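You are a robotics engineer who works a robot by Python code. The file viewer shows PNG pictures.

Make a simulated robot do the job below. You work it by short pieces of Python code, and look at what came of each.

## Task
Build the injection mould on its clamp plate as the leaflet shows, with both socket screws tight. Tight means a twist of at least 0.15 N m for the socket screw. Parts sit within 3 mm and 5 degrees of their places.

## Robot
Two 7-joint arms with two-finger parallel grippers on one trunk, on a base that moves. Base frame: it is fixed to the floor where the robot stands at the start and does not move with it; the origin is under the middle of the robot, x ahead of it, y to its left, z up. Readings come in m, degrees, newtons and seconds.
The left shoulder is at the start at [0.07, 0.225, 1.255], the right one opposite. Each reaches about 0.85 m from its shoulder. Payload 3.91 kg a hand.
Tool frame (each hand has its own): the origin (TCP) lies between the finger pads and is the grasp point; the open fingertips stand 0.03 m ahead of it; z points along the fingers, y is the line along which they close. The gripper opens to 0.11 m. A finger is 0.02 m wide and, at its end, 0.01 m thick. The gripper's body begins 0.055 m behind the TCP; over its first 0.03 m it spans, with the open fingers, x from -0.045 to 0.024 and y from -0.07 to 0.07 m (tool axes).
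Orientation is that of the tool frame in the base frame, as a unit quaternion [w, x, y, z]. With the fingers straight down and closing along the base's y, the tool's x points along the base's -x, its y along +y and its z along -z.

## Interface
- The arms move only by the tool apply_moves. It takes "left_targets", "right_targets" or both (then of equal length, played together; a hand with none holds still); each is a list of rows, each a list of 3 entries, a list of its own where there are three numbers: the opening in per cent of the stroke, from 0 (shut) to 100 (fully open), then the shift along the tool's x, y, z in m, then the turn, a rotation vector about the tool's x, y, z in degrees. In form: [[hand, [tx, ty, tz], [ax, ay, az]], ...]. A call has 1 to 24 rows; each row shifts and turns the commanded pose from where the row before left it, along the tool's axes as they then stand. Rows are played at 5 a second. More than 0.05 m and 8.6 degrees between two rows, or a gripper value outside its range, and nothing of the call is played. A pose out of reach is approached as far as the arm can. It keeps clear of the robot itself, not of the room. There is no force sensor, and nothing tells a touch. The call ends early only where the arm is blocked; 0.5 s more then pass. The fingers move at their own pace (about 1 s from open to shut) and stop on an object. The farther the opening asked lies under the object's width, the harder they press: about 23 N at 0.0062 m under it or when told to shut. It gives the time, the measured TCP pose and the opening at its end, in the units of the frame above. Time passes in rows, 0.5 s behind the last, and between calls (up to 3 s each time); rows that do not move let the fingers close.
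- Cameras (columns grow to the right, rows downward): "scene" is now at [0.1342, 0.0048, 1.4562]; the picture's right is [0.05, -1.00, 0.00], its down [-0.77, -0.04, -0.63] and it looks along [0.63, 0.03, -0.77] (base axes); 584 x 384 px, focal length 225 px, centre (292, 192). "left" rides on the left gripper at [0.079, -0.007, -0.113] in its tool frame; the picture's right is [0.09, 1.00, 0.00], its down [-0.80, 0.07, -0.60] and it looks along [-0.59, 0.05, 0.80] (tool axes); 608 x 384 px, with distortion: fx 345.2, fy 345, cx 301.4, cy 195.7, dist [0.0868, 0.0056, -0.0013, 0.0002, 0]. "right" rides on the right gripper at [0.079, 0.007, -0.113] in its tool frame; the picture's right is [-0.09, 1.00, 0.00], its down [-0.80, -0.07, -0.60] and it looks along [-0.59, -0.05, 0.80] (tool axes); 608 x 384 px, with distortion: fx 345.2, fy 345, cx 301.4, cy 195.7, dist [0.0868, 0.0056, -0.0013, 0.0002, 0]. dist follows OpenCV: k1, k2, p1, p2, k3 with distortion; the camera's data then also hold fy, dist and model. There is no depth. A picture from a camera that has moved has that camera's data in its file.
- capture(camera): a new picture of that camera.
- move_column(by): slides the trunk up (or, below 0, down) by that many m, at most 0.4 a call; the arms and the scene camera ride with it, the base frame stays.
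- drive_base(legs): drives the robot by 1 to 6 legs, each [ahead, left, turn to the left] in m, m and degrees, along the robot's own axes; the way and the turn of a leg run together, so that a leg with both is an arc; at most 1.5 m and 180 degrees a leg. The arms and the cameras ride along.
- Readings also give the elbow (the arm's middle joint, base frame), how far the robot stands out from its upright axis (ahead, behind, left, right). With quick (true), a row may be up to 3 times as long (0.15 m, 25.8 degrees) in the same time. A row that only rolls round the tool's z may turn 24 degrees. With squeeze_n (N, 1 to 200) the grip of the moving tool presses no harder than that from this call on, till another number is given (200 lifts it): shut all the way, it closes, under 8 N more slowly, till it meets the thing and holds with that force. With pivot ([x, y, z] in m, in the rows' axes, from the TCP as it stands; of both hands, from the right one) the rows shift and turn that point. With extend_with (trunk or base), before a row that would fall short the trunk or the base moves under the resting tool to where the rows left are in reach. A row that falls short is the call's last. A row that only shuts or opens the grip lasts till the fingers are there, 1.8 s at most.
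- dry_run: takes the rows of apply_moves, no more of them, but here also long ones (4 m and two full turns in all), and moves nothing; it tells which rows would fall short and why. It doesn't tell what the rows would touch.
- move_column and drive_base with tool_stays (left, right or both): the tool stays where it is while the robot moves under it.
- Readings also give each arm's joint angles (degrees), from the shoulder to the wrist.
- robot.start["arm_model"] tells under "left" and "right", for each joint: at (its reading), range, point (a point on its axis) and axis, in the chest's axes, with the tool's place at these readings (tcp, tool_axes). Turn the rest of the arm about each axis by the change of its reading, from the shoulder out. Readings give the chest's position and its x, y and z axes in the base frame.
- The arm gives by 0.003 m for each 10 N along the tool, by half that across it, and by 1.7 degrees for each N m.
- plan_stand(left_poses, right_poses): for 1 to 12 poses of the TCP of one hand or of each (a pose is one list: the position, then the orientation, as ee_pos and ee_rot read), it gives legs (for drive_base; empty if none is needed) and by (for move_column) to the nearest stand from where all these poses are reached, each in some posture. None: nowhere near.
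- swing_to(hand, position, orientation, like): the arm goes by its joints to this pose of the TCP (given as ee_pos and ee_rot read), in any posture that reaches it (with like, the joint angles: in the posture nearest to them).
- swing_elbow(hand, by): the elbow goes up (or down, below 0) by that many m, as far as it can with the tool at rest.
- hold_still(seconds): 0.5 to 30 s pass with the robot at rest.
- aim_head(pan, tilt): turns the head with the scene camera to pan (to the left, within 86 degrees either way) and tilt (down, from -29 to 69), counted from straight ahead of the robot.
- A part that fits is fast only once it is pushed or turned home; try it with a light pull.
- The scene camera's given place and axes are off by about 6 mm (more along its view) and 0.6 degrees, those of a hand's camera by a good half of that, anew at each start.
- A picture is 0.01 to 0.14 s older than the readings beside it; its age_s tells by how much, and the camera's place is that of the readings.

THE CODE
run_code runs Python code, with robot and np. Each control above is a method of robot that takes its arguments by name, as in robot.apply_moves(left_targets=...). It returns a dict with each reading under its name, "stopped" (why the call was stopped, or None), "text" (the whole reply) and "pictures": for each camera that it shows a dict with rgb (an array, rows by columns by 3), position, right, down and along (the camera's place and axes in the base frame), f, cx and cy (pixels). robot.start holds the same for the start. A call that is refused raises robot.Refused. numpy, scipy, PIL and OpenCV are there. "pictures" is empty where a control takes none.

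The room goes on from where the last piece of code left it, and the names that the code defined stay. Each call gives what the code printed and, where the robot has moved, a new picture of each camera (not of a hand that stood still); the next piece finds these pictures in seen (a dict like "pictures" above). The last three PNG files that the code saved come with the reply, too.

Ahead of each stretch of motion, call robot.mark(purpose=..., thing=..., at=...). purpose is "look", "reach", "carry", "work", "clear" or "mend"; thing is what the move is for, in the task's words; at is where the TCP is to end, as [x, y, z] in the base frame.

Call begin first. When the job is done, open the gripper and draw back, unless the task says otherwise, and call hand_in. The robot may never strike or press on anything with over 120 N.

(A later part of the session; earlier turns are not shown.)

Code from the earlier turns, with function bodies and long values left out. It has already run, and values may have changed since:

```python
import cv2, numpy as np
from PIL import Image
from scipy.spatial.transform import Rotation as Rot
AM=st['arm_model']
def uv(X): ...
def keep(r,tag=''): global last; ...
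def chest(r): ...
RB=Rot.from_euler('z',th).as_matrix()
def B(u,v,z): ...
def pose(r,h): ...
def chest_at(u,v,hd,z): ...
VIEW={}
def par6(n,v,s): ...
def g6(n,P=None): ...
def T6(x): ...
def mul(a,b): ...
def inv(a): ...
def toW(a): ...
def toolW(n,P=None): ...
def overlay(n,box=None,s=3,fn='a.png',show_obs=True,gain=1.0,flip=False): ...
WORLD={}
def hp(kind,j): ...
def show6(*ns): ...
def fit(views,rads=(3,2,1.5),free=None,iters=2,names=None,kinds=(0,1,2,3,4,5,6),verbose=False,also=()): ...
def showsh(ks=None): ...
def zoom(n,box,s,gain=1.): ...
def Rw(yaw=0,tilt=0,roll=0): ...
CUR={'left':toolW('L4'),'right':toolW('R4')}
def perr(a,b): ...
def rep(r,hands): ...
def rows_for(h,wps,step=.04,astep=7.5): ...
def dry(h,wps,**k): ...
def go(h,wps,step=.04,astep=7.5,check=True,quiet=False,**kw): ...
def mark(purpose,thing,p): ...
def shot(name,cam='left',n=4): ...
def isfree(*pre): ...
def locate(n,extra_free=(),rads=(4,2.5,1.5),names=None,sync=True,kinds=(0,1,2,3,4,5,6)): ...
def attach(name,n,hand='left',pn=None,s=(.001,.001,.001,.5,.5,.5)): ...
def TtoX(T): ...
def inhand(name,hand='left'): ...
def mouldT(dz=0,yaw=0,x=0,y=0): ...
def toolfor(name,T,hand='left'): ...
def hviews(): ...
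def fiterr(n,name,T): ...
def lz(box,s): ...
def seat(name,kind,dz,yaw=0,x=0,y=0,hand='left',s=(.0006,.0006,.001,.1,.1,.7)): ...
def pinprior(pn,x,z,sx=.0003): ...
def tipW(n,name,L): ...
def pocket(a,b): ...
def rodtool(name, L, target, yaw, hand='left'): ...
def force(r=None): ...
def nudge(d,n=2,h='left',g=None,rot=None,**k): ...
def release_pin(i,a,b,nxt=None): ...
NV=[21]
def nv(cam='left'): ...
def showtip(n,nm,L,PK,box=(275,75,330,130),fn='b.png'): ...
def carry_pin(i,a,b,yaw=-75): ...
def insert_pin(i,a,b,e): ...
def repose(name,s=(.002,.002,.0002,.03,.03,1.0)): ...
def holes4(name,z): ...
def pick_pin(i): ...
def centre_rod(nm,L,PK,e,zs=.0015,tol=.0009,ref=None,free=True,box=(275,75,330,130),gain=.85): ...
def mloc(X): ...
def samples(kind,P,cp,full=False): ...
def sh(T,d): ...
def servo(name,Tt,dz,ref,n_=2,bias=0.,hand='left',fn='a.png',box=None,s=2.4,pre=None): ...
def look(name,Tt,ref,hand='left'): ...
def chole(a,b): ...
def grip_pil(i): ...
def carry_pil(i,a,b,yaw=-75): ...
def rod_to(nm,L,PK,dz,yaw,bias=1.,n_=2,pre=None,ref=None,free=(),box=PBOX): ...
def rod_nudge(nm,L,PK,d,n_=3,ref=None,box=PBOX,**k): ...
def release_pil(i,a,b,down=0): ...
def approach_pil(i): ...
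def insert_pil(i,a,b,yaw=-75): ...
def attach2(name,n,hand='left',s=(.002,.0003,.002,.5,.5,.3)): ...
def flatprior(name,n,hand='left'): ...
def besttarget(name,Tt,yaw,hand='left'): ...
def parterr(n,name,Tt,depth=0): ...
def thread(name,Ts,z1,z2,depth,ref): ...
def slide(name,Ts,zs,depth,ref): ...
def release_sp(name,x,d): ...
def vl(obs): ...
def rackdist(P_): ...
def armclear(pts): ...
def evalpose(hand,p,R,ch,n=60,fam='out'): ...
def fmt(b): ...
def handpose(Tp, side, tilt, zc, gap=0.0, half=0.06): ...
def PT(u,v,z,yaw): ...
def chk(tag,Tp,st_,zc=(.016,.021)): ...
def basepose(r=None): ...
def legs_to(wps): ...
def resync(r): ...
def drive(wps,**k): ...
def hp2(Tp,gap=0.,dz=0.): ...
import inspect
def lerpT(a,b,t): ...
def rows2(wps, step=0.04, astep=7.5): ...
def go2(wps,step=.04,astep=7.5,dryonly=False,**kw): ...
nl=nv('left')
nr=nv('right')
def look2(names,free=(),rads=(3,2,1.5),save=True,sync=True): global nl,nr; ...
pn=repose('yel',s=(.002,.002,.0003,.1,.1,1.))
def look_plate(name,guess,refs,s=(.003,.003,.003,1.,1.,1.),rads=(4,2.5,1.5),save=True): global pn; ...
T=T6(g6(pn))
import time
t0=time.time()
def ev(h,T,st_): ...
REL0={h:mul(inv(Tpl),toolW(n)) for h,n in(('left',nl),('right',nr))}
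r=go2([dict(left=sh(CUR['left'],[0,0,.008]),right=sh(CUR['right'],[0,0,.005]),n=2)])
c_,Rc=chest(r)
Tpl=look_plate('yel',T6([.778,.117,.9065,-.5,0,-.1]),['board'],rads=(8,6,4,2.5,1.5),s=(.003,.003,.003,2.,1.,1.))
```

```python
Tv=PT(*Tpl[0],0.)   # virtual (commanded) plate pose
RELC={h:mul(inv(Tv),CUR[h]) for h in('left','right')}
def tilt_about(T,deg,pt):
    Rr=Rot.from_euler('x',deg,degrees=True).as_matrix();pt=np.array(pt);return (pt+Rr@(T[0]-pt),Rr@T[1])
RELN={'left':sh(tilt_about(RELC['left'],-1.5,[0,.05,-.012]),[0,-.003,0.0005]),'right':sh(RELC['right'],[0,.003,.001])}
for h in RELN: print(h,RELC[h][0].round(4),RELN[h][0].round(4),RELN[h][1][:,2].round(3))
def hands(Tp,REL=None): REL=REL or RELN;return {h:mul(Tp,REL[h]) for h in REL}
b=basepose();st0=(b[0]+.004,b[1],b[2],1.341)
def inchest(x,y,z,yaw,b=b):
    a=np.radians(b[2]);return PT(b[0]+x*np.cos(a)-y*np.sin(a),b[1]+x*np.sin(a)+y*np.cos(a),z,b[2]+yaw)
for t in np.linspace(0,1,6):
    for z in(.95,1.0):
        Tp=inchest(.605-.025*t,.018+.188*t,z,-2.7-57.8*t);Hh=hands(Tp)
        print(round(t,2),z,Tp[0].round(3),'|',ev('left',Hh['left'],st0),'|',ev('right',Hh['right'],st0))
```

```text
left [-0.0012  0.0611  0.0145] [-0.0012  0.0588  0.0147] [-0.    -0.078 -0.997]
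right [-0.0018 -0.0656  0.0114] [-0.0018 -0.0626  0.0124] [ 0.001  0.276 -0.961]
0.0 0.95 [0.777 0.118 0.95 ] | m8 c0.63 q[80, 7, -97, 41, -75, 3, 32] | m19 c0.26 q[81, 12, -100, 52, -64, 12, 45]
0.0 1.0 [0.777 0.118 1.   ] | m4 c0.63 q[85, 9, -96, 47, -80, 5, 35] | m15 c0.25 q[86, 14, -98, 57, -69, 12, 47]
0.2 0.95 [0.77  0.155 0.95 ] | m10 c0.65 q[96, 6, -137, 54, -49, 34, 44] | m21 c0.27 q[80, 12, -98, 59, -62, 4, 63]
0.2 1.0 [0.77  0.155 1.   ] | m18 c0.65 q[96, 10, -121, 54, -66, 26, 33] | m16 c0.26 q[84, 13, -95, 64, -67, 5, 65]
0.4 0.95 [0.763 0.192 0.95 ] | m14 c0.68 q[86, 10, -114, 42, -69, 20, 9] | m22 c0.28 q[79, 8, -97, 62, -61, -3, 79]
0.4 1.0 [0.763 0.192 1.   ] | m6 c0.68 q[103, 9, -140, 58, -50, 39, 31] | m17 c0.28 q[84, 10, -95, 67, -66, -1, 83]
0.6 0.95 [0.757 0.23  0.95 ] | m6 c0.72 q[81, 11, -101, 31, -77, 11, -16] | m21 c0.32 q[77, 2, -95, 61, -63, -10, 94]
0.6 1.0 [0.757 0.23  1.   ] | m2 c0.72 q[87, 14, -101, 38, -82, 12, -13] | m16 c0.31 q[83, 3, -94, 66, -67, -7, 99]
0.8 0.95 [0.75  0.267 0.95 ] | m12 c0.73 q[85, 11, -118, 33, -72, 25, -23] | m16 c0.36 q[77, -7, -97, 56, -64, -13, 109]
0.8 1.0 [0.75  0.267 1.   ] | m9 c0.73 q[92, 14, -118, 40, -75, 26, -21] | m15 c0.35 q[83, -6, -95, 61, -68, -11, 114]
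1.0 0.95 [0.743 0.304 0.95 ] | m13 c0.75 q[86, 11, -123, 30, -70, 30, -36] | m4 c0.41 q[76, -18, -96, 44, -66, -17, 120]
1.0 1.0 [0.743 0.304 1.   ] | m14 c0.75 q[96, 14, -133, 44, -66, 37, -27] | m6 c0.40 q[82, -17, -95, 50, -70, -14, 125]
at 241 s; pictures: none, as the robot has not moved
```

```python
res=[]
for hd in(-22,-26,-30,-34,-38):
  for vb in(-.20,-.18,-.16,-.14,-.12,-.10):
    for zc in(1.29,1.34):
        Hh=hands(PT(.7877,-.2503,.985,-90.4));ch=chest_at(.186,vb,hd,zc)
        a=evalpose('left',*Hh['left'],ch,24);b_=evalpose('right',*Hh['right'],ch,24)
        if a is None or b_ is None: continue
        res.append((min(a[0],b_[0]),hd,vb,zc,a[0],b_[0],b_[2],np.round(a[1]).astype(int).tolist(),np.round(b_[1]).astype(int).tolist()))
for x in sorted(res,reverse=True)[:14]: print(np.round(x[:7],2),x[7],x[8])
```

```text
[  9.04 -26.    -0.14   1.34   9.04  10.59   0.1 ] [86, -1, -132, 16, -75, 42, -42] [75, -10, -85, 54, -73, -25, 122]
[  6.57 -22.    -0.16   1.29   6.57   7.39   0.12] [92, -4, -138, 18, -77, 49, -43] [112, -16, -130, 72, -45, 18, 163]
[  5.69 -22.    -0.2    1.34  13.57   5.69   0.08] [91, 8, -128, 35, -70, 35, -38] [61, -15, -61, 50, -78, -53, 114]
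[  5.46 -26.    -0.12   1.29   5.46   7.04   0.14] [92, -4, -142, 19, -74, 53, -37] [112, -16, -132, 71, -42, 20, 160]
[  5.27 -22.    -0.16   1.34   5.27   6.63   0.12] [87, -5, -142, 17, -69, 50, -37] [104, -16, -131, 68, -45, 13, 160]
[  5.   -22.    -0.18   1.29  11.01   5.     0.12] [99, 5, -136, 38, -69, 44, -33] [111, -18, -129, 70, -47, 18, 163]
[  4.74 -22.    -0.18   1.34  11.67   4.74   0.11] [89, 2, -131, 25, -72, 39, -40] [101, -18, -128, 65, -48, 12, 159]
[  4.47 -30.    -0.1    1.29   4.47   6.18   0.15] [91, 0, -134, 18, -80, 45, -41] [108, -17, -128, 66, -47, 19, 151]
[  3.29 -30.    -0.12   1.29   3.52   3.29   0.15] [103, 10, -143, 47, -59, 48, -18] [108, -20, -128, 64, -47, 19, 153]
[  2.28 -30.    -0.1    1.34   8.95   2.28   0.16] [86, -1, -138, 17, -71, 48, -35] [104, -21, -136, 63, -39, 19, 156]
[  2.28 -26.    -0.16   1.29   6.45   2.28   0.13] [103, 10, -141, 47, -62, 45, -23] [110, -21, -130, 67, -45, 20, 161]
[  2.23 -26.    -0.14   1.29   2.23   4.63   0.14] [102, 6, -145, 44, -58, 50, -20] [111, -18, -131, 69, -43, 20, 161]
[  1.98 -26.    -0.12   1.34   1.98   5.73   0.1 ] [86, -5, -145, 17, -66, 54, -31] [63, -9, -63, 53, -78, -46, 109]
[  1.84 -26.    -0.16   1.34  15.84   1.84   0.13] [92, 9, -131, 36, -68, 37, -32] [101, -21, -129, 62, -47, 14, 156]
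at 241 s; pictures: none, as the robot has not moved
```

```python
res=[]
for hd,vb in[(-18,-.19),(-18,-.205),(-18,-.22),(-22,-.165),(-22,-.18),(-22,-.195),(-26,-.14),(-26,-.15),(-26,-.165),(-30,-.11),(-30,-.125),(-30,-.14),(-34,-.085),(-34,-.1)]:
    for zc in(1.30,1.34):
        Hh=hands(PT(.7877,-.2503,.985,-90.4));ch=chest_at(.186,vb,hd,zc)
        a=evalpose('left',*Hh['left'],ch,150);b_=evalpose('right',*Hh['right'],ch,150)
        if a is None or b_ is None: print(hd,vb,zc,a is None,b_ is None);continue
        print(hd,vb,zc,np.round([a[0],b_[0],b_[2]],2),np.round(a[1]).astype(int).tolist(),np.round(b_[1]).astype(int).tolist())
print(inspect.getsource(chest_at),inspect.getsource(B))
```

```text
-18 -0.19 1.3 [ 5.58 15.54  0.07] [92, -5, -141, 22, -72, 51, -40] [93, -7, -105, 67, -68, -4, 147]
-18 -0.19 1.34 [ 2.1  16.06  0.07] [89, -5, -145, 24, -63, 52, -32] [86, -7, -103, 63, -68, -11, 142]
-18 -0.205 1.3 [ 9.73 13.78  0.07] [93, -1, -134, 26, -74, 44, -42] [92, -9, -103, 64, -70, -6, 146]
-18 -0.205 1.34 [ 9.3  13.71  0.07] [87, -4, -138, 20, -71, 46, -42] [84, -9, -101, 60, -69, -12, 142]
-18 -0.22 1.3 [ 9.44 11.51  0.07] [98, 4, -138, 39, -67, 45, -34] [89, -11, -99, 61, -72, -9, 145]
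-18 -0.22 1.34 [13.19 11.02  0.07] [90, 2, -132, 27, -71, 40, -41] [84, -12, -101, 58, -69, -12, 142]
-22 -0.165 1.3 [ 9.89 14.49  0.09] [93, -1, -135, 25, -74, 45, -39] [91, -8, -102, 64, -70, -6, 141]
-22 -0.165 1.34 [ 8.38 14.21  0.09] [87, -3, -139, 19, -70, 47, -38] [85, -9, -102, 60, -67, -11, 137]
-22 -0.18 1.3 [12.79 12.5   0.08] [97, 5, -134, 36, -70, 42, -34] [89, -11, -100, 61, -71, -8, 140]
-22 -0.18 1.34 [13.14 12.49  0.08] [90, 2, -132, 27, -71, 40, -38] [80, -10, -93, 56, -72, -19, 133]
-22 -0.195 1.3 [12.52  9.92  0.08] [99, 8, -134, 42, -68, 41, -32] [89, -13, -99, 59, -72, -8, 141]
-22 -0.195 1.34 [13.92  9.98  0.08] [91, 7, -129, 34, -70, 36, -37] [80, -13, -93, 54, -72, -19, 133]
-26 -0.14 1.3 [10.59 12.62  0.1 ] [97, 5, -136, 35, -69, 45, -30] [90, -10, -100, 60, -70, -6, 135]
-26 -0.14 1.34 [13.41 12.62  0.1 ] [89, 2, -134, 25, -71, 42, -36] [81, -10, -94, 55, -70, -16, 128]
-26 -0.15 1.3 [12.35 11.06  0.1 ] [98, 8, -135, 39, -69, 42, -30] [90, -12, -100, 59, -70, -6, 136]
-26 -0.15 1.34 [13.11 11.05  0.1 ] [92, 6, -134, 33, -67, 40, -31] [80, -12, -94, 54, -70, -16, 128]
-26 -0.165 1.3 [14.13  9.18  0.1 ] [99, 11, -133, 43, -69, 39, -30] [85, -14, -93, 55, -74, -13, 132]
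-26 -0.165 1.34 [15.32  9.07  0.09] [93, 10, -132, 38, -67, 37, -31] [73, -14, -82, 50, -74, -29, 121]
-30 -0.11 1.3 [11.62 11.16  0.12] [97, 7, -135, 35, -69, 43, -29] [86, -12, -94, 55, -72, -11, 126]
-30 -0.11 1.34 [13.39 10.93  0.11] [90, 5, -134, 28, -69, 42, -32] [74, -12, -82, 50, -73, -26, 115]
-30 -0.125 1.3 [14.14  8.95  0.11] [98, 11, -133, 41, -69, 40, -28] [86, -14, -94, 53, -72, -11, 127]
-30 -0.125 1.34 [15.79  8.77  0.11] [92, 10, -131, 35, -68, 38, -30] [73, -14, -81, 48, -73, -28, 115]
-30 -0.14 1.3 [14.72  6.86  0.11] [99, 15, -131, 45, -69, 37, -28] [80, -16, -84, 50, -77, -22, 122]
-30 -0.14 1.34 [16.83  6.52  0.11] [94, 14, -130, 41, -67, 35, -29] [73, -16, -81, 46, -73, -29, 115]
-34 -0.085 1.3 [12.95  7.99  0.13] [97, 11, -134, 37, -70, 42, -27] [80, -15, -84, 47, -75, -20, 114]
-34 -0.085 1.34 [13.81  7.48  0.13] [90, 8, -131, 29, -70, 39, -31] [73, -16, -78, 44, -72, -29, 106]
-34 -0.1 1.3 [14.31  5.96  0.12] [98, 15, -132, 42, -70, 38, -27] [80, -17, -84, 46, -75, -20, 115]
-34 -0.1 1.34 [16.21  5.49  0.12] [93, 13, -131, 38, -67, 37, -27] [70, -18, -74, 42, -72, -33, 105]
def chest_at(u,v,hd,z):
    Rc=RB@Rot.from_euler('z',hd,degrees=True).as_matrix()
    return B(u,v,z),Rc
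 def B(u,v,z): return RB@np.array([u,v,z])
at 241 s; pictures: none, as the robot has not moved
```

```python
PLACE2=(0.182,-0.146,-26.)
r=go2([dict(hands(Tv),n=2)])
def meas2(r): return {h:toW(pose(r,h)) for h in('left','right')}
def ride(r0,r1):
    # carry the commanded poses along with the chest
    c0=toW(chest(r0));c1=toW(chest(r1));b0=basepose(r0);b1=basepose(r1)
    T0=PT(b0[0],b0[1],c0[0][2],b0[2]);T1=PT(b1[0],b1[1],c1[0][2],b1[2])
    for h in('left','right'): CUR[h]=mul(T1,mul(inv(T0),CUR[h]))
def drive2(wps):
    r0=last;r=keep(robot.drive_base(legs=legs_to(wps)));ride(r0,r);rep(r,('left','right'));print('base',basepose());return r
b=basepose();r=drive2([(b[0]-.008,b[1],b[2])])
Tpl=look_plate('yel',sh(Tpl,[-.008,0,0]),['board'],rads=(8,6,4,2.5,1.5),s=(.003,.003,.003,2.,1.,1.))
```

```text
t 242.1 stopped None
 left [0.777  0.1887 0.9171] grip 0.0496 q [80, 5, -109, 40, -68, 10, 36] elb [0.53 0.32 1.28] read-exp [ 0.72 12.97 -4.97] [ 1.91 -0.12  0.66]
 right [0.7777 0.0427 0.9149] grip 0.0493 q [87, 8, -126, 54, -44, 25, 60] elb [ 0.55 -0.17  1.32] read-exp [  2.09 -11.68  -4.91] [-1.76 -0.01  0.37] chest [0.181 0.069 1.341]
t 243.4 stopped None
 left [0.7676 0.1894 0.9193] grip 0.0496 q [80, 5, -109, 41, -68, 9, 37] elb [0.52 0.32 1.28] read-exp [ 1.48 16.53 -4.77] [ 1.99 -0.19  0.76]
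 right [0.7693 0.0406 0.9155] grip 0.0493 q [87, 8, -126, 54, -44, 25, 60] elb [ 0.54 -0.16  1.31] read-exp [  4.06 -10.93  -6.31] [-1.77 -0.02  0.55] chest [0.172 0.07  1.343]
base [0.1631 0.0693 2.6   ]
n 127 med 0.216 step 0.0
vL129 [ 0.26 -0.31  0.26  0.03 -0.06 -0.06] +- [0.29 0.43 0.42 0.1  0.09 0.09]
   left vision-expected [ 1.89 16.05 -4.34] [ 2.09 -0.14  0.72]
vR130 [-0.15  0.28 -0.41  0.02  0.06 -0.03] +- [0.29 0.43 0.39 0.1  0.09 0.09]
   right vision-expected [  3.8  -10.11  -6.66] [-1.86  0.01  0.53]
yel_128 [768.95 117.69 909.39  -0.37  -0.09   0.22] +- [0.29 0.43 0.37 0.23 0.11 0.11]
left slip (plate frame) [-0.1   0.58 -0.3 ] [-1.46 -0.08  0.03]
right slip (plate frame) [0.13 0.47 0.45] [-1.45  0.13 -0.01]
at 243 s; pictures: scene, right, left, a.png
```

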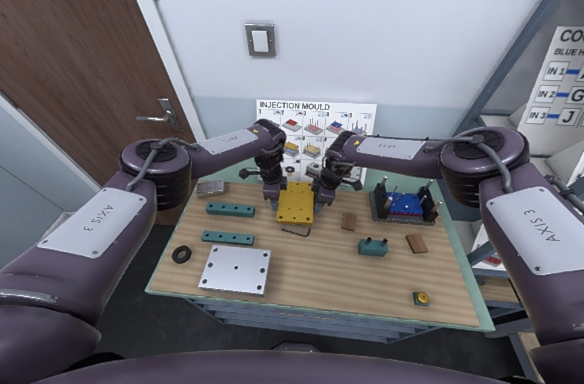

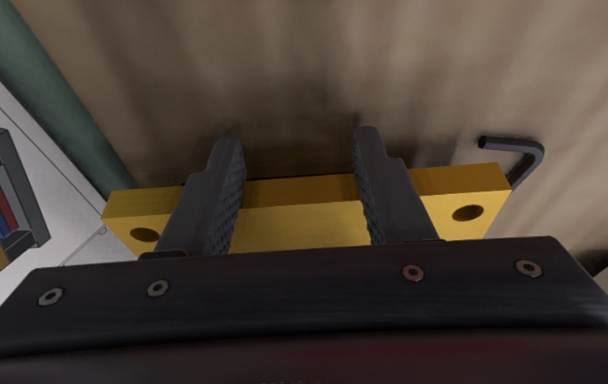

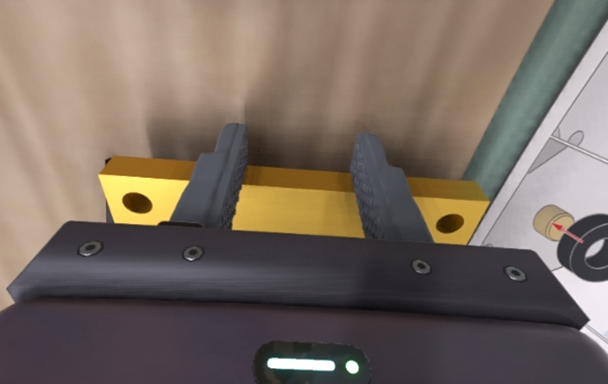

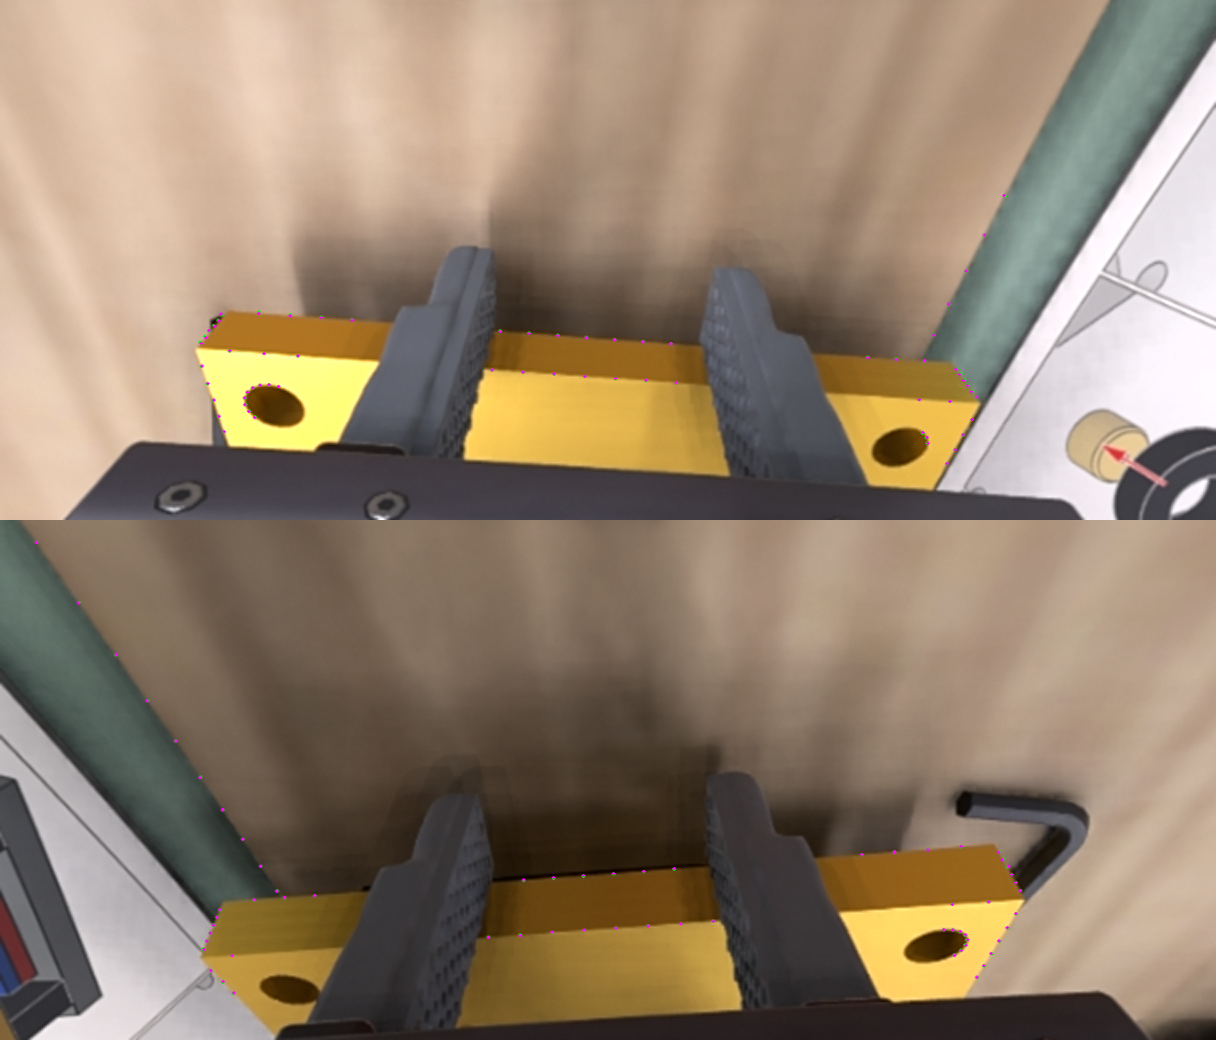

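```python
def vplate(): return mul(CUR['left'],inv(RELN['left']))
def squeeze_info(r=None):
    r=r or last;Tv=vplate();o=[]
    for h in('left','right'):
        a=mul(inv(Tv),toW(pose(r,h)));b=mul(inv(Tv),CUR[h]);o.append(perr(a,b))
    print('give (plate frame) L',*o[0],'R',*o[1],' total %.1f mm %.2f deg'%(o[0][0][1]-o[1][0][1],o[0][1][0]-o[1][1][0]))
def carry(Ts,step=.012,astep=3.,dryonly=False):
    T0=vplate();w=[]
    for T1 in Ts:
        a=np.degrees(np.linalg.norm(Rot.from_matrix(T0[1].T@T1[1]).as_rotvec()));n=int(max(1,np.ceil(np.linalg.norm(T1[0]-T0[0])/step-1e-9),np.ceil(a/astep-1e-9)))
        w+=[hands(lerpT(T0,T1,i/n)) for i in range(1,n+1)];T0=T1
    r=go2(w,step=.05,astep=8.5,dryonly=dryonly)
    if r: squeeze_info(r)
    return r
squeeze_info()
r=carry([sh(vplate(),[0,0,.006])],step=.003)
```

```text
give (plate frame) L [ 1.46 16.53 -4.77] [ 1.99 -0.19  0.76] R [  4.08 -10.93  -6.31] [-1.77 -0.02  0.55]  total 27.5 mm 3.76 deg
t 244.3 stopped None
 left [0.7698 0.1888 0.9246] grip 0.0496 q [80, 6, -108, 41, -68, 10, 37] elb [0.52 0.32 1.29] read-exp [ 3.66 15.95 -5.47] [ 1.99 -0.04  0.6 ]
 right [0.7694 0.0419 0.9198] grip 0.0493 q [87, 8, -126, 55, -45, 25, 60] elb [ 0.54 -0.17  1.32] read-exp [ 4.12 -9.62 -8.01] [-1.85 -0.08  0.38] chest [0.172 0.069 1.342]
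give (plate frame) L [ 3.63 15.96 -5.47] [ 1.99 -0.04  0.6 ] R [ 4.14 -9.61 -8.01] [-1.85 -0.08  0.38]  total 25.6 mm 3.84 deg
at 244 s; pictures: scene, right, left
```

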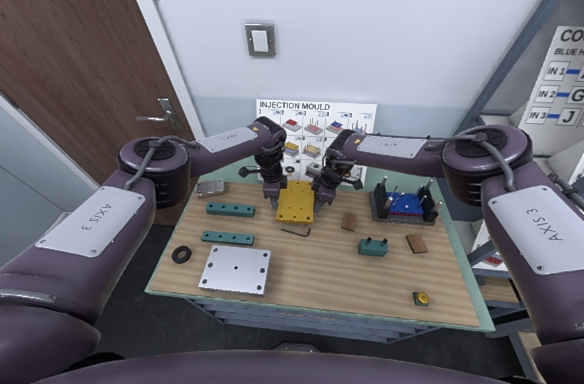

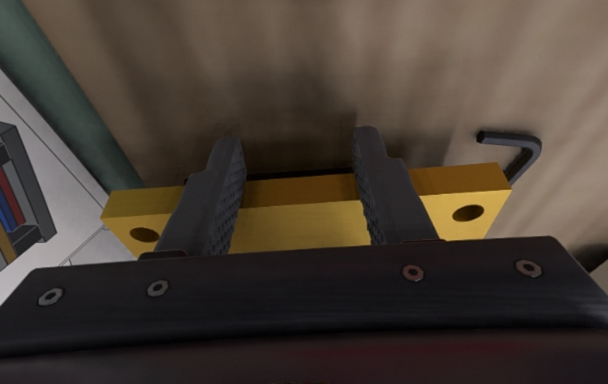

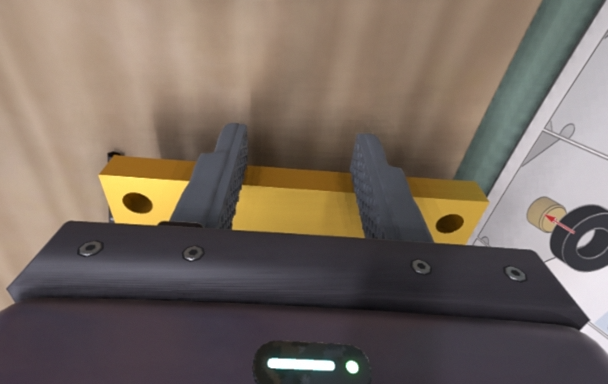

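```python
b=basepose()
def rel_path(t,z): return inchest(.605+(.591-.605)*t,.018+(.169-.018)*t,z,-2.7-61.7*t,b=b)
T0=vplate();print(TtoX(T0).round(4),TtoX(rel_path(0,.92)).round(4))
W1=[sh(T0,[0,0,.02]),rel_path(.15,.955),rel_path(.5,.98)]
carry(W1+[rel_path(1,1.028)],dryonly=True,step=.02,astep=4)
r=carry(W1)
Tpl=look_plate('yel',mul(toW(pose(r,'right')),inv(REL0['right'])),['board','hold','Hold','cav'],rads=(10,6,4,2.5,1.5),s=(.003,.003,.003,2.,1.,1.))
```

```text
Traceback (most recent call last):
  File "code117", line 3, in <module>
    T0=vplate();print(TtoX(T0).round(4),TtoX(rel_path(0,.92)).round(4))
                      ^^^^^^^^^^^^^^
AttributeError: 'list' object has no attribute 'round'. Did you mean: 'count'?
at 244 s; pictures: none, as the robot has not moved
```

```python
T0=vplate();print(np.round(TtoX(T0),4),np.round(TtoX(rel_path(0,.92)),4))
W1=[sh(T0,[0,0,.02]),rel_path(.15,.955),rel_path(.5,.98)]
carry(W1+[rel_path(1,1.028)],dryonly=True,step=.02,astep=4)
r=carry(W1)
Tpl=look_plate('yel',mul(toW(pose(r,'right')),inv(REL0['right'])),['board','hold','Hold','cav'],rads=(10,6,4,2.5,1.5),s=(.003,.003,.003,2.,1.,1.))
```

```text
[ 0.7672  0.1141  0.9154  0.      0.     -0.1   ] [ 0.7667  0.1148  0.92    0.      0.     -0.1   ]
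18 every row is in reach
t 247.6 stopped None
 left [0.7911 0.2566 0.9913] grip 0.0496 q [89, 10, -116, 42, -71, 21, 2] elb [0.52 0.34 1.33] read-exp [ 5.62 15.69 -3.37] [ 1.64 -1.13  0.87]
 right [0.7192 0.1293 0.9821] grip 0.0498 q [89, 8, -111, 71, -56, 4, 99] elb [ 0.54 -0.16  1.34] read-exp [ -3.31  -7.84 -10.31] [-2.12  0.99  0.89] chest [0.173 0.072 1.348]
give (plate frame) L [-3.25 16.35 -3.37] [ 1.99 -0.13  0.87] R [  1.2   -8.43 -10.31] [-2.33 -0.24  0.89]  total 24.8 mm 4.32 deg
n 462 med 0.217 step 0.018
vL131 [ 1.87 -0.68 -0.3   0.03 -0.09 -0.19] +- [0.12 0.15 0.2  0.08 0.05 0.04]
   left vision-expected [ 7.45 14.99 -3.55] [ 1.72 -1.23  0.74]
vR132 [ 0.1   0.65  0.47 -0.05  0.03 -0.02] +- [0.22 0.22 0.21 0.05 0.08 0.04]
   right vision-expected [-3.84 -7.74 -9.27] [-2.18  1.14  0.83]
yel_130 [756.93 195.05 972.73  -4.45   2.86 -29.68] +- [0.23 0.26 0.23 0.29 0.19 0.1 ]
left slip (plate frame) [ 1.65 -1.9  13.72] [ 3.47 -0.43 -0.93]
right slip (plate frame) [-0.44  0.19 -1.45] [ 2.87 -0.35 -0.68]
at 248 s; pictures: scene, right, left, a.png
```

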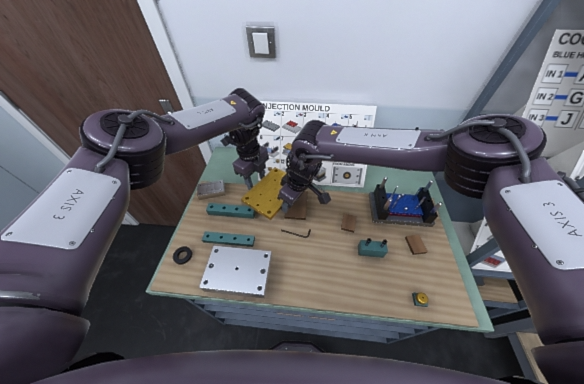

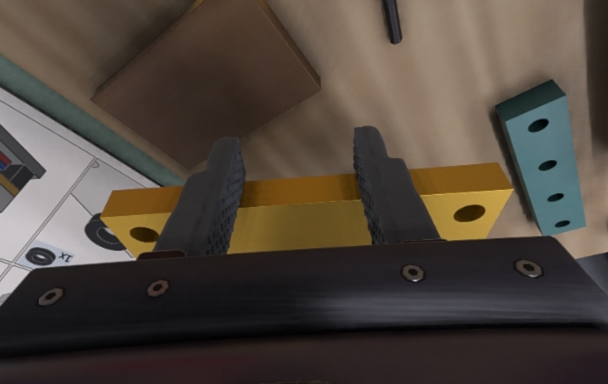

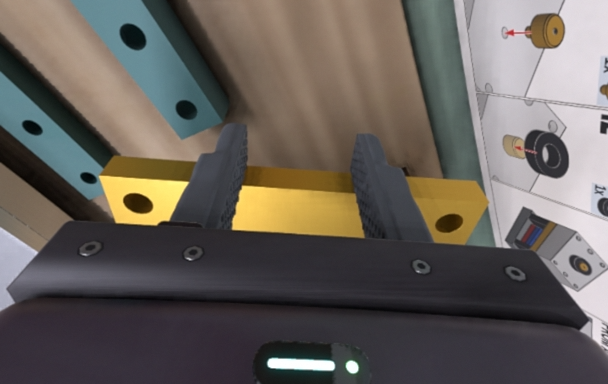

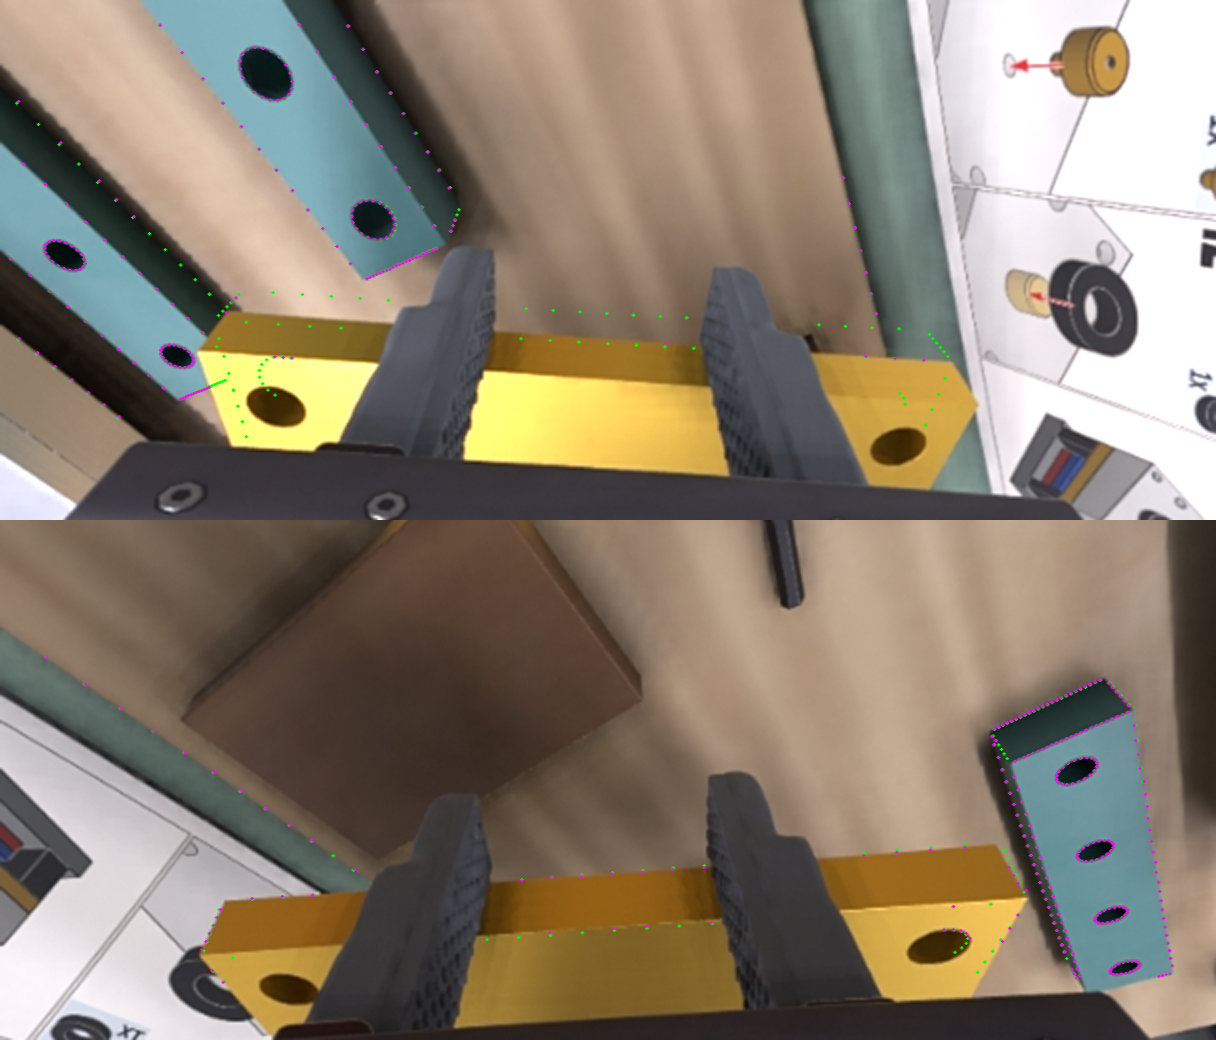

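```python
CP={'left':np.array([[.03,.06,-.016],[-.03,.06,-.016]]),'right':np.array([[.03,-.06,-.016],[-.03,-.06,-.016]])}
def set_contacts(T,views):
    global CPH
    CPH={}
    for n in views:
        h=VIEW[n]['cam'];A=mul(inv(toolW(n)),T);CPH[h]=CP[h]@A[1].T+A[0]
def plate_from(Hh):
    A=np.vstack([CP[h] for h in CP]);Bq=np.vstack([CPH[h]@Hh[h][1].T+Hh[h][0] for h in CP])
    R=Rot.align_vectors(Bq-Bq.mean(0),A-A.mean(0))[0].as_matrix();return Bq.mean(0)-R@A.mean(0),R
set_contacts(T6(g6('yel_128')),['L129','R130'])
def look_plate(name,refs,rads=(4,2.5,1.5),save=True,new=True,s=(.002,.002,.002,1.,.6,.6)):
    global pn,nl,nr
    sp=WORLD[name]
    if new:
        pn='%s_%d'%(name,NV[0]);par6(pn,TtoX(plate_from(meas2(last))),s);WORLD[name]=(sp[0],pn,'w');nl=nv('left');nr=nv('right')
    for it in range(2):
        fit([nl,nr],(6,4,2.5)[it*2:],isfree('v'+nl,'v'+nr),names=refs,verbose=False) if it==0 else None
        if it==0: par6(pn,TtoX(plate_from({VIEW[n]['cam']:toolW(n) for n in(nl,nr)})),s)
    fit([nl,nr],rads,isfree('v'+nl,'v'+nr,pn),names=[name]+refs);show6('v'+nl,'v'+nr,pn)
    T=T6(g6(pn))
    for n in(nl,nr):
        h=VIEW[n]['cam'];A=mul(inv(T),toolW(n));print(h,'contact slip (plate frame, mm)',((CPH[h]@A[1].T+A[0]-CP[h])*1e3).round(1).tolist())
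    if save: Image.fromarray(np.vstack([overlay(n,(0,0,608,260),2,fn=None,gain=1.3) for n in(nl,nr)])).save('a.png')
    print('plate-virtual',*perr(mul(inv(vplate()),T),(np.zeros(3),np.eye(3))))
    return T
for n in(nl,nr): VIEW[n]['obs']={}
Tpl=look_plate('yel',['board','hold','Hold','cav'],new=False)
```

```text
n 413 med 0.206 step 0.002
n 521 med 0.224 step 0.004
vL131 [ 1.83 -0.55 -0.32 -0.03 -0.09 -0.18] +- [0.11 0.14 0.19 0.07 0.05 0.04]
vR132 [ 0.26  0.08  0.85 -0.08  0.12 -0.05] +- [0.16 0.16 0.19 0.04 0.06 0.03]
yel_130 [757.03 193.84 979.14   0.86  -0.62 -30.5 ] +- [0.13 0.14 0.14 0.14 0.11 0.07]
left contact slip (plate frame, mm) [[0.0, 0.1, 0.2], [0.0, 0.2, 0.1]]
right contact slip (plate frame, mm) [[0.3, 0.3, -0.0], [0.3, 0.2, -0.1]]
plate-virtual [-1.4   3.8  -0.86] [ 1.06 -0.1   0.45]
at 248 s; pictures: a.png
```

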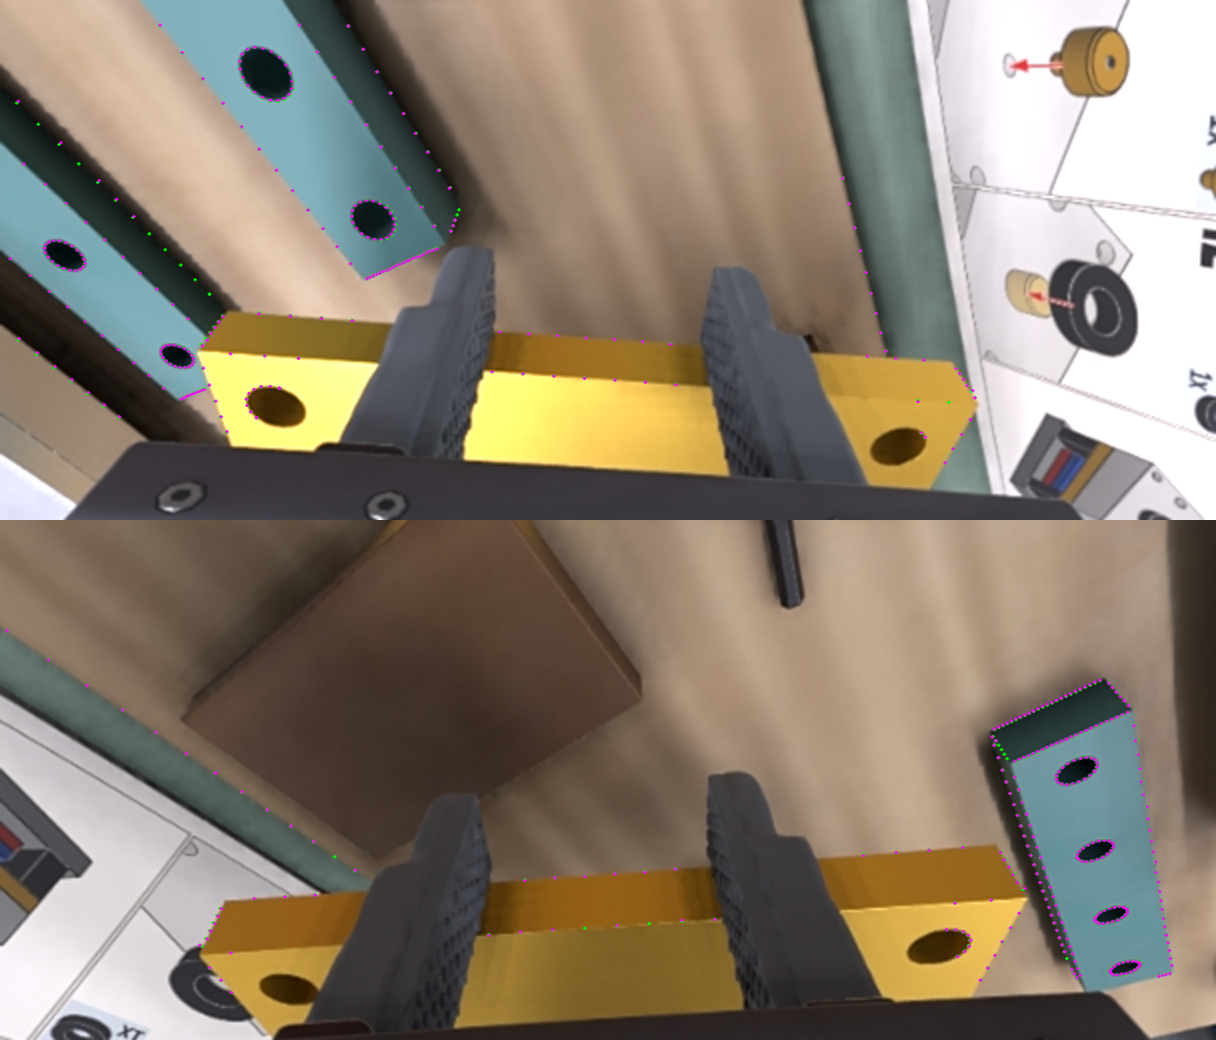

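```python
r=carry([rel_path(1,1.028)])
Tpl=look_plate('yel',['board','hold','Hold','cav','core'])
```

```text
t 250.4 stopped None
 left [0.8083 0.3053 1.0407] grip 0.0496 q [97, 10, -128, 39, -70, 34, -32] elb [0.52 0.35 1.37] read-exp [11.19 11.51 -1.97] [ 1.14 -2.71  0.35]
 right [0.6808 0.2356 1.0304] grip 0.0498 q [88, -11, -100, 61, -72, -7, 136] elb [ 0.53 -0.06  1.34] read-exp [ -9.07  -1.4  -10.01] [-1.46  2.03  0.34] chest [0.173 0.072 1.348]
give (plate frame) L [-4.86 15.3  -1.97] [ 2.93 -0.27  0.35] R [ -3.05  -8.65 -10.01] [-2.48 -0.33  0.34]  total 24.0 mm 5.41 deg
n 431 med 0.231 step 0.01
n 558 med 0.254 step 0.003
vL133 [ 1.32  0.03  0.42 -0.07  0.02 -0.03] +- [0.18 0.18 0.28 0.06 0.07 0.03]
vR134 [ 0.16  0.51  0.4  -0.03  0.01 -0.05] +- [0.19 0.15 0.2  0.06 0.05 0.05]
yel_132 [ 746.94  270.71 1028.5     0.55   -1.67  -61.83] +- [0.17 0.15 0.18 0.1  0.18 0.06]
left contact slip (plate frame, mm) [[-0.1, 0.3, 0.4], [-0.1, 0.3, 0.4]]
right contact slip (plate frame, mm) [[0.3, 0.5, -0.2], [0.3, 0.3, -0.3]]
plate-virtual [-4.54  3.66  0.5 ] [ 1.73 -0.31 -0.03]
at 250 s; pictures: scene, right, left, a.png
```

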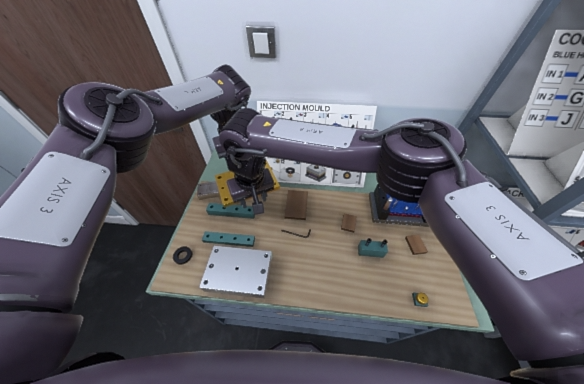

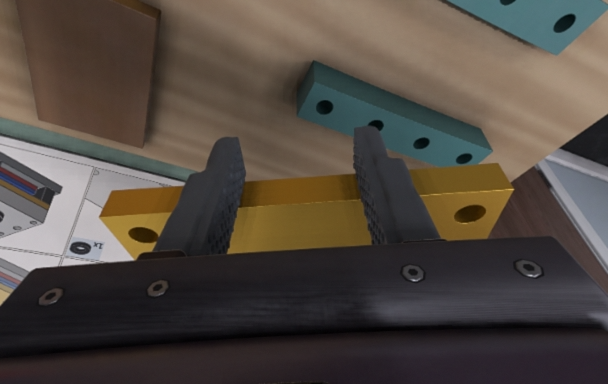

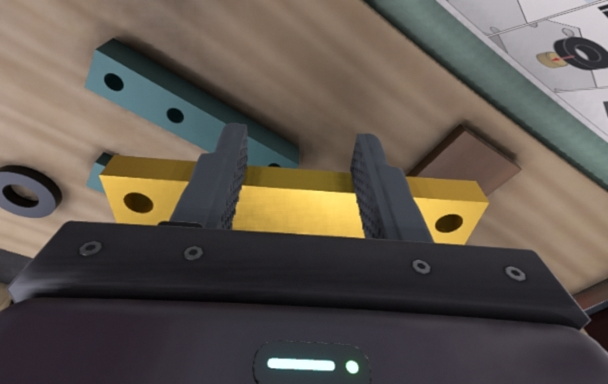

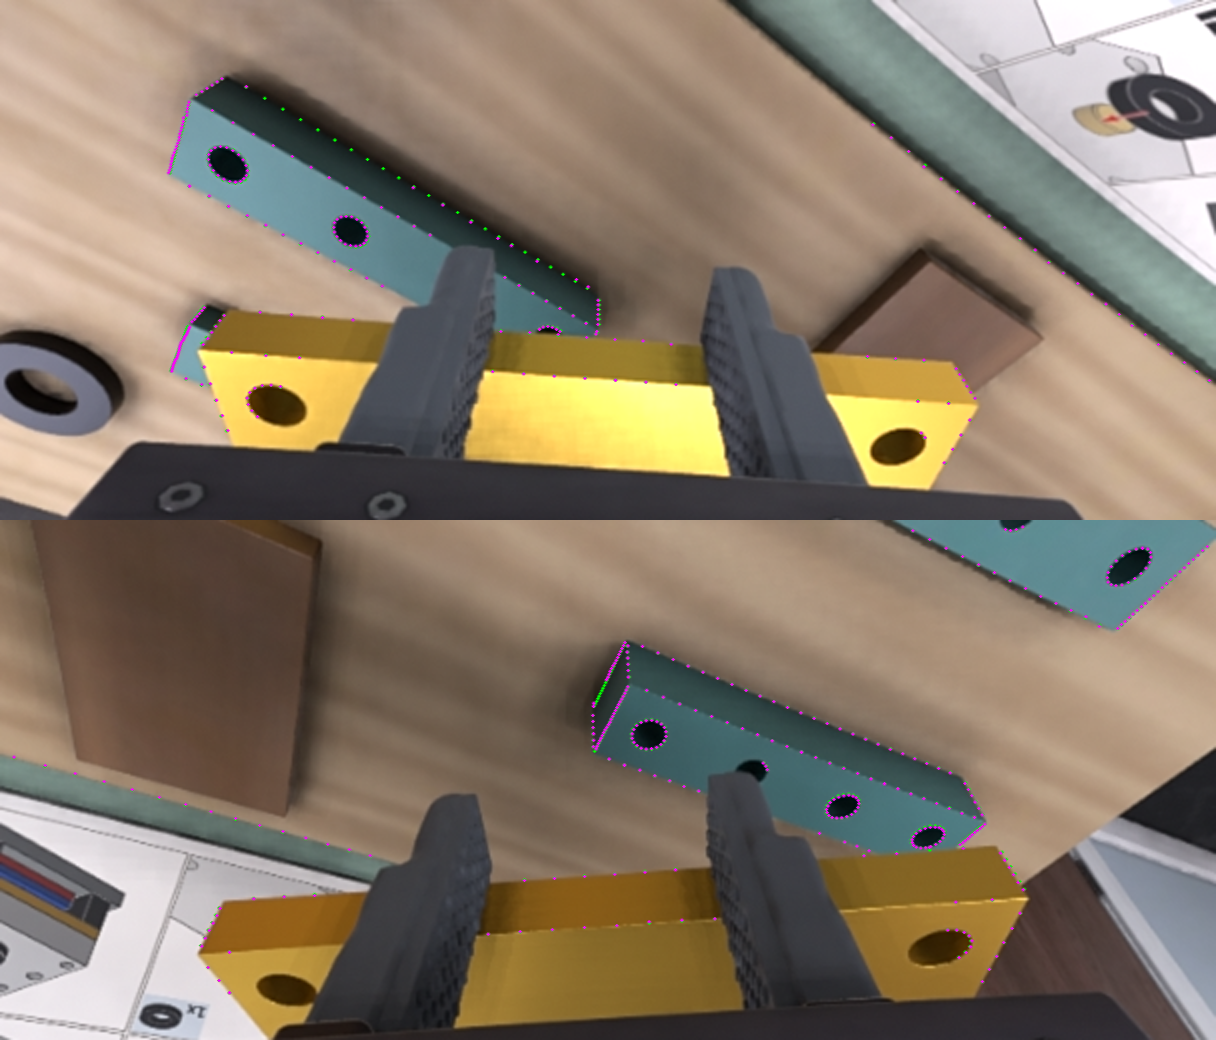

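```python
Tv=vplate()
RELN={'left':sh(RELN['left'],[0,.002,-.0012]),'right':sh(RELN['right'],[0,-.002,.0022])}
r=go2([dict(hands(Tv),n=2)]);squeeze_info()
Tn=plate_from(meas2(r));print(np.round(TtoX(Tn),4))
b=basepose();Tb=PT(b[0],b[1],0,b[2]);x=TtoX(Tpl);Tf=mul(PT(.7877,-.2503,0,-90.38),mul(inv(PT(x[0],x[1],0,x[5])),Tb));xf=TtoX(Tf);print(b,np.round(xf,4))
tgt=(min(xf[0],.183),xf[1],xf[5]);via=[(.160,b[1]+(tgt[1]-b[1])*.45,b[2]+(tgt[2]-b[2])*.45),(.168,b[1]+(tgt[1]-b[1])*.85,b[2]+(tgt[2]-b[2])*.85),tgt]
print(via,legs_to(via))
```

```text
t 251.0 stopped None
 left [0.8087 0.3062 1.0403] grip 0.0496 q [96, 10, -128, 38, -70, 34, -32] elb [0.52 0.34 1.37] read-exp [ 9.84 11.41 -1.17] [ 0.94 -2.41  0.58]
 right [0.682  0.2355 1.0341] grip 0.0498 q [89, -11, -100, 61, -72, -7, 136] elb [ 0.53 -0.07  1.34] read-exp [-6.08 -0.63 -8.51] [-1.36  1.93  0.71] chest [0.173 0.072 1.348]
give (plate frame) L [-5.41 14.07 -1.17] [ 2.57 -0.31  0.58] R [-2.32 -5.66 -8.51] [-2.34 -0.29  0.71]  total 19.7 mm 4.91 deg
[  0.7476   0.2715   1.029   -0.075   -0.539  -61.0349]
[0.1631 0.0693 2.6   ] [  0.1786  -0.1482   0.       0.       0.     -25.9462]
[(0.16, np.float64(-0.028558775450071863), np.float64(-10.245794672904452)), (0.168, np.float64(-0.11557683610371448), np.float64(-21.6642788265973)), (np.float64(0.17864064157453696), np.float64(-0.14820860884883047), np.float64(-25.946210384232117))] [[0.003404158692552383, -0.09809195373435484, -12.845794672904454], [0.03166397311521981, -0.08160183453379175, -11.418484153692848], [0.02291182762854727, -0.025566627743793754, -4.281931557634817]]
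at 251 s; pictures: scene, right
```

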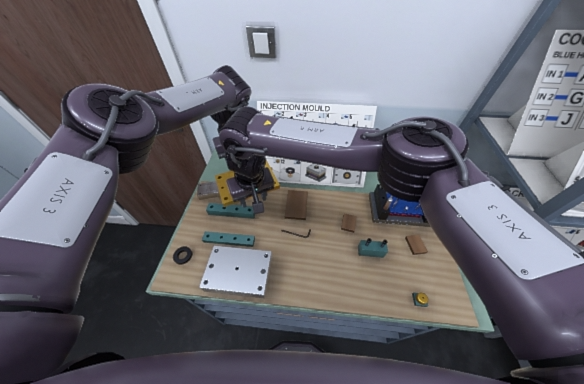

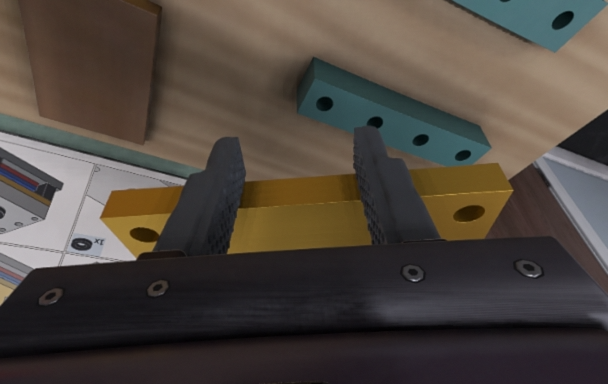

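```python
via=[(.165,b[1]+(tgt[1]-b[1])*.6,b[2]+(tgt[2]-b[2])*.6),tgt]
r=drive2(via);squeeze_info()
MREF=['red','clamp','blue','riserB','board','shold','sp1','sp0','riserR']
Tpl=look_plate('yel',MREF)
```

```text
t 255.3 stopped None
 left [ 0.8587 -0.2575  1.0395] grip 0.0496 q [96, 9, -129, 38, -71, 35, -32] elb [ 0.62 -0.08  1.37] read-exp [16.4   0.99 -1.77] [-0.01 -2.55  0.46]
 right [ 0.712  -0.2572  1.0349] grip 0.0498 q [89, -11, -99, 61, -72, -7, 136] elb [ 0.44 -0.44  1.34] read-exp [-4.97 -0.66 -7.51] [-0.05  2.3   0.64] chest [ 0.188 -0.157  1.348]
base [  0.1766  -0.1497 -26.2   ]
give (plate frame) L [-1.16 16.39 -1.77] [2.55 0.01 0.46] R [ 0.71 -4.97 -7.51] [-2.3  -0.07  0.64]  total 21.4 mm 4.85 deg
n 757 med 0.235 step 0.042
n 848 med 0.251 step 0.133
vL135 [ 0.19  0.81  0.23 -0.14  0.19  0.12] +- [0.16 0.21 0.29 0.07 0.07 0.05]
vR136 [ 0.58  1.69 -0.25  0.23  0.2   0.1 ] +- [0.15 0.18 0.15 0.05 0.06 0.04]
yel_134 [ 788.48 -254.15 1029.7    -0.05    0.97  -90.55] +- [0.18 0.18 0.17 0.08 0.21 0.07]
left contact slip (plate frame, mm) [[-0.1, 0.4, 0.5], [-0.1, 0.3, 0.4]]
right contact slip (plate frame, mm) [[-0.2, 1.5, -0.8], [-0.2, 1.0, -0.8]]
plate-virtual [-4.95  6.91  1.9 ] [-0.97 -0.06  0.05]
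at 256 s; pictures: scene, right, left, a.png
```

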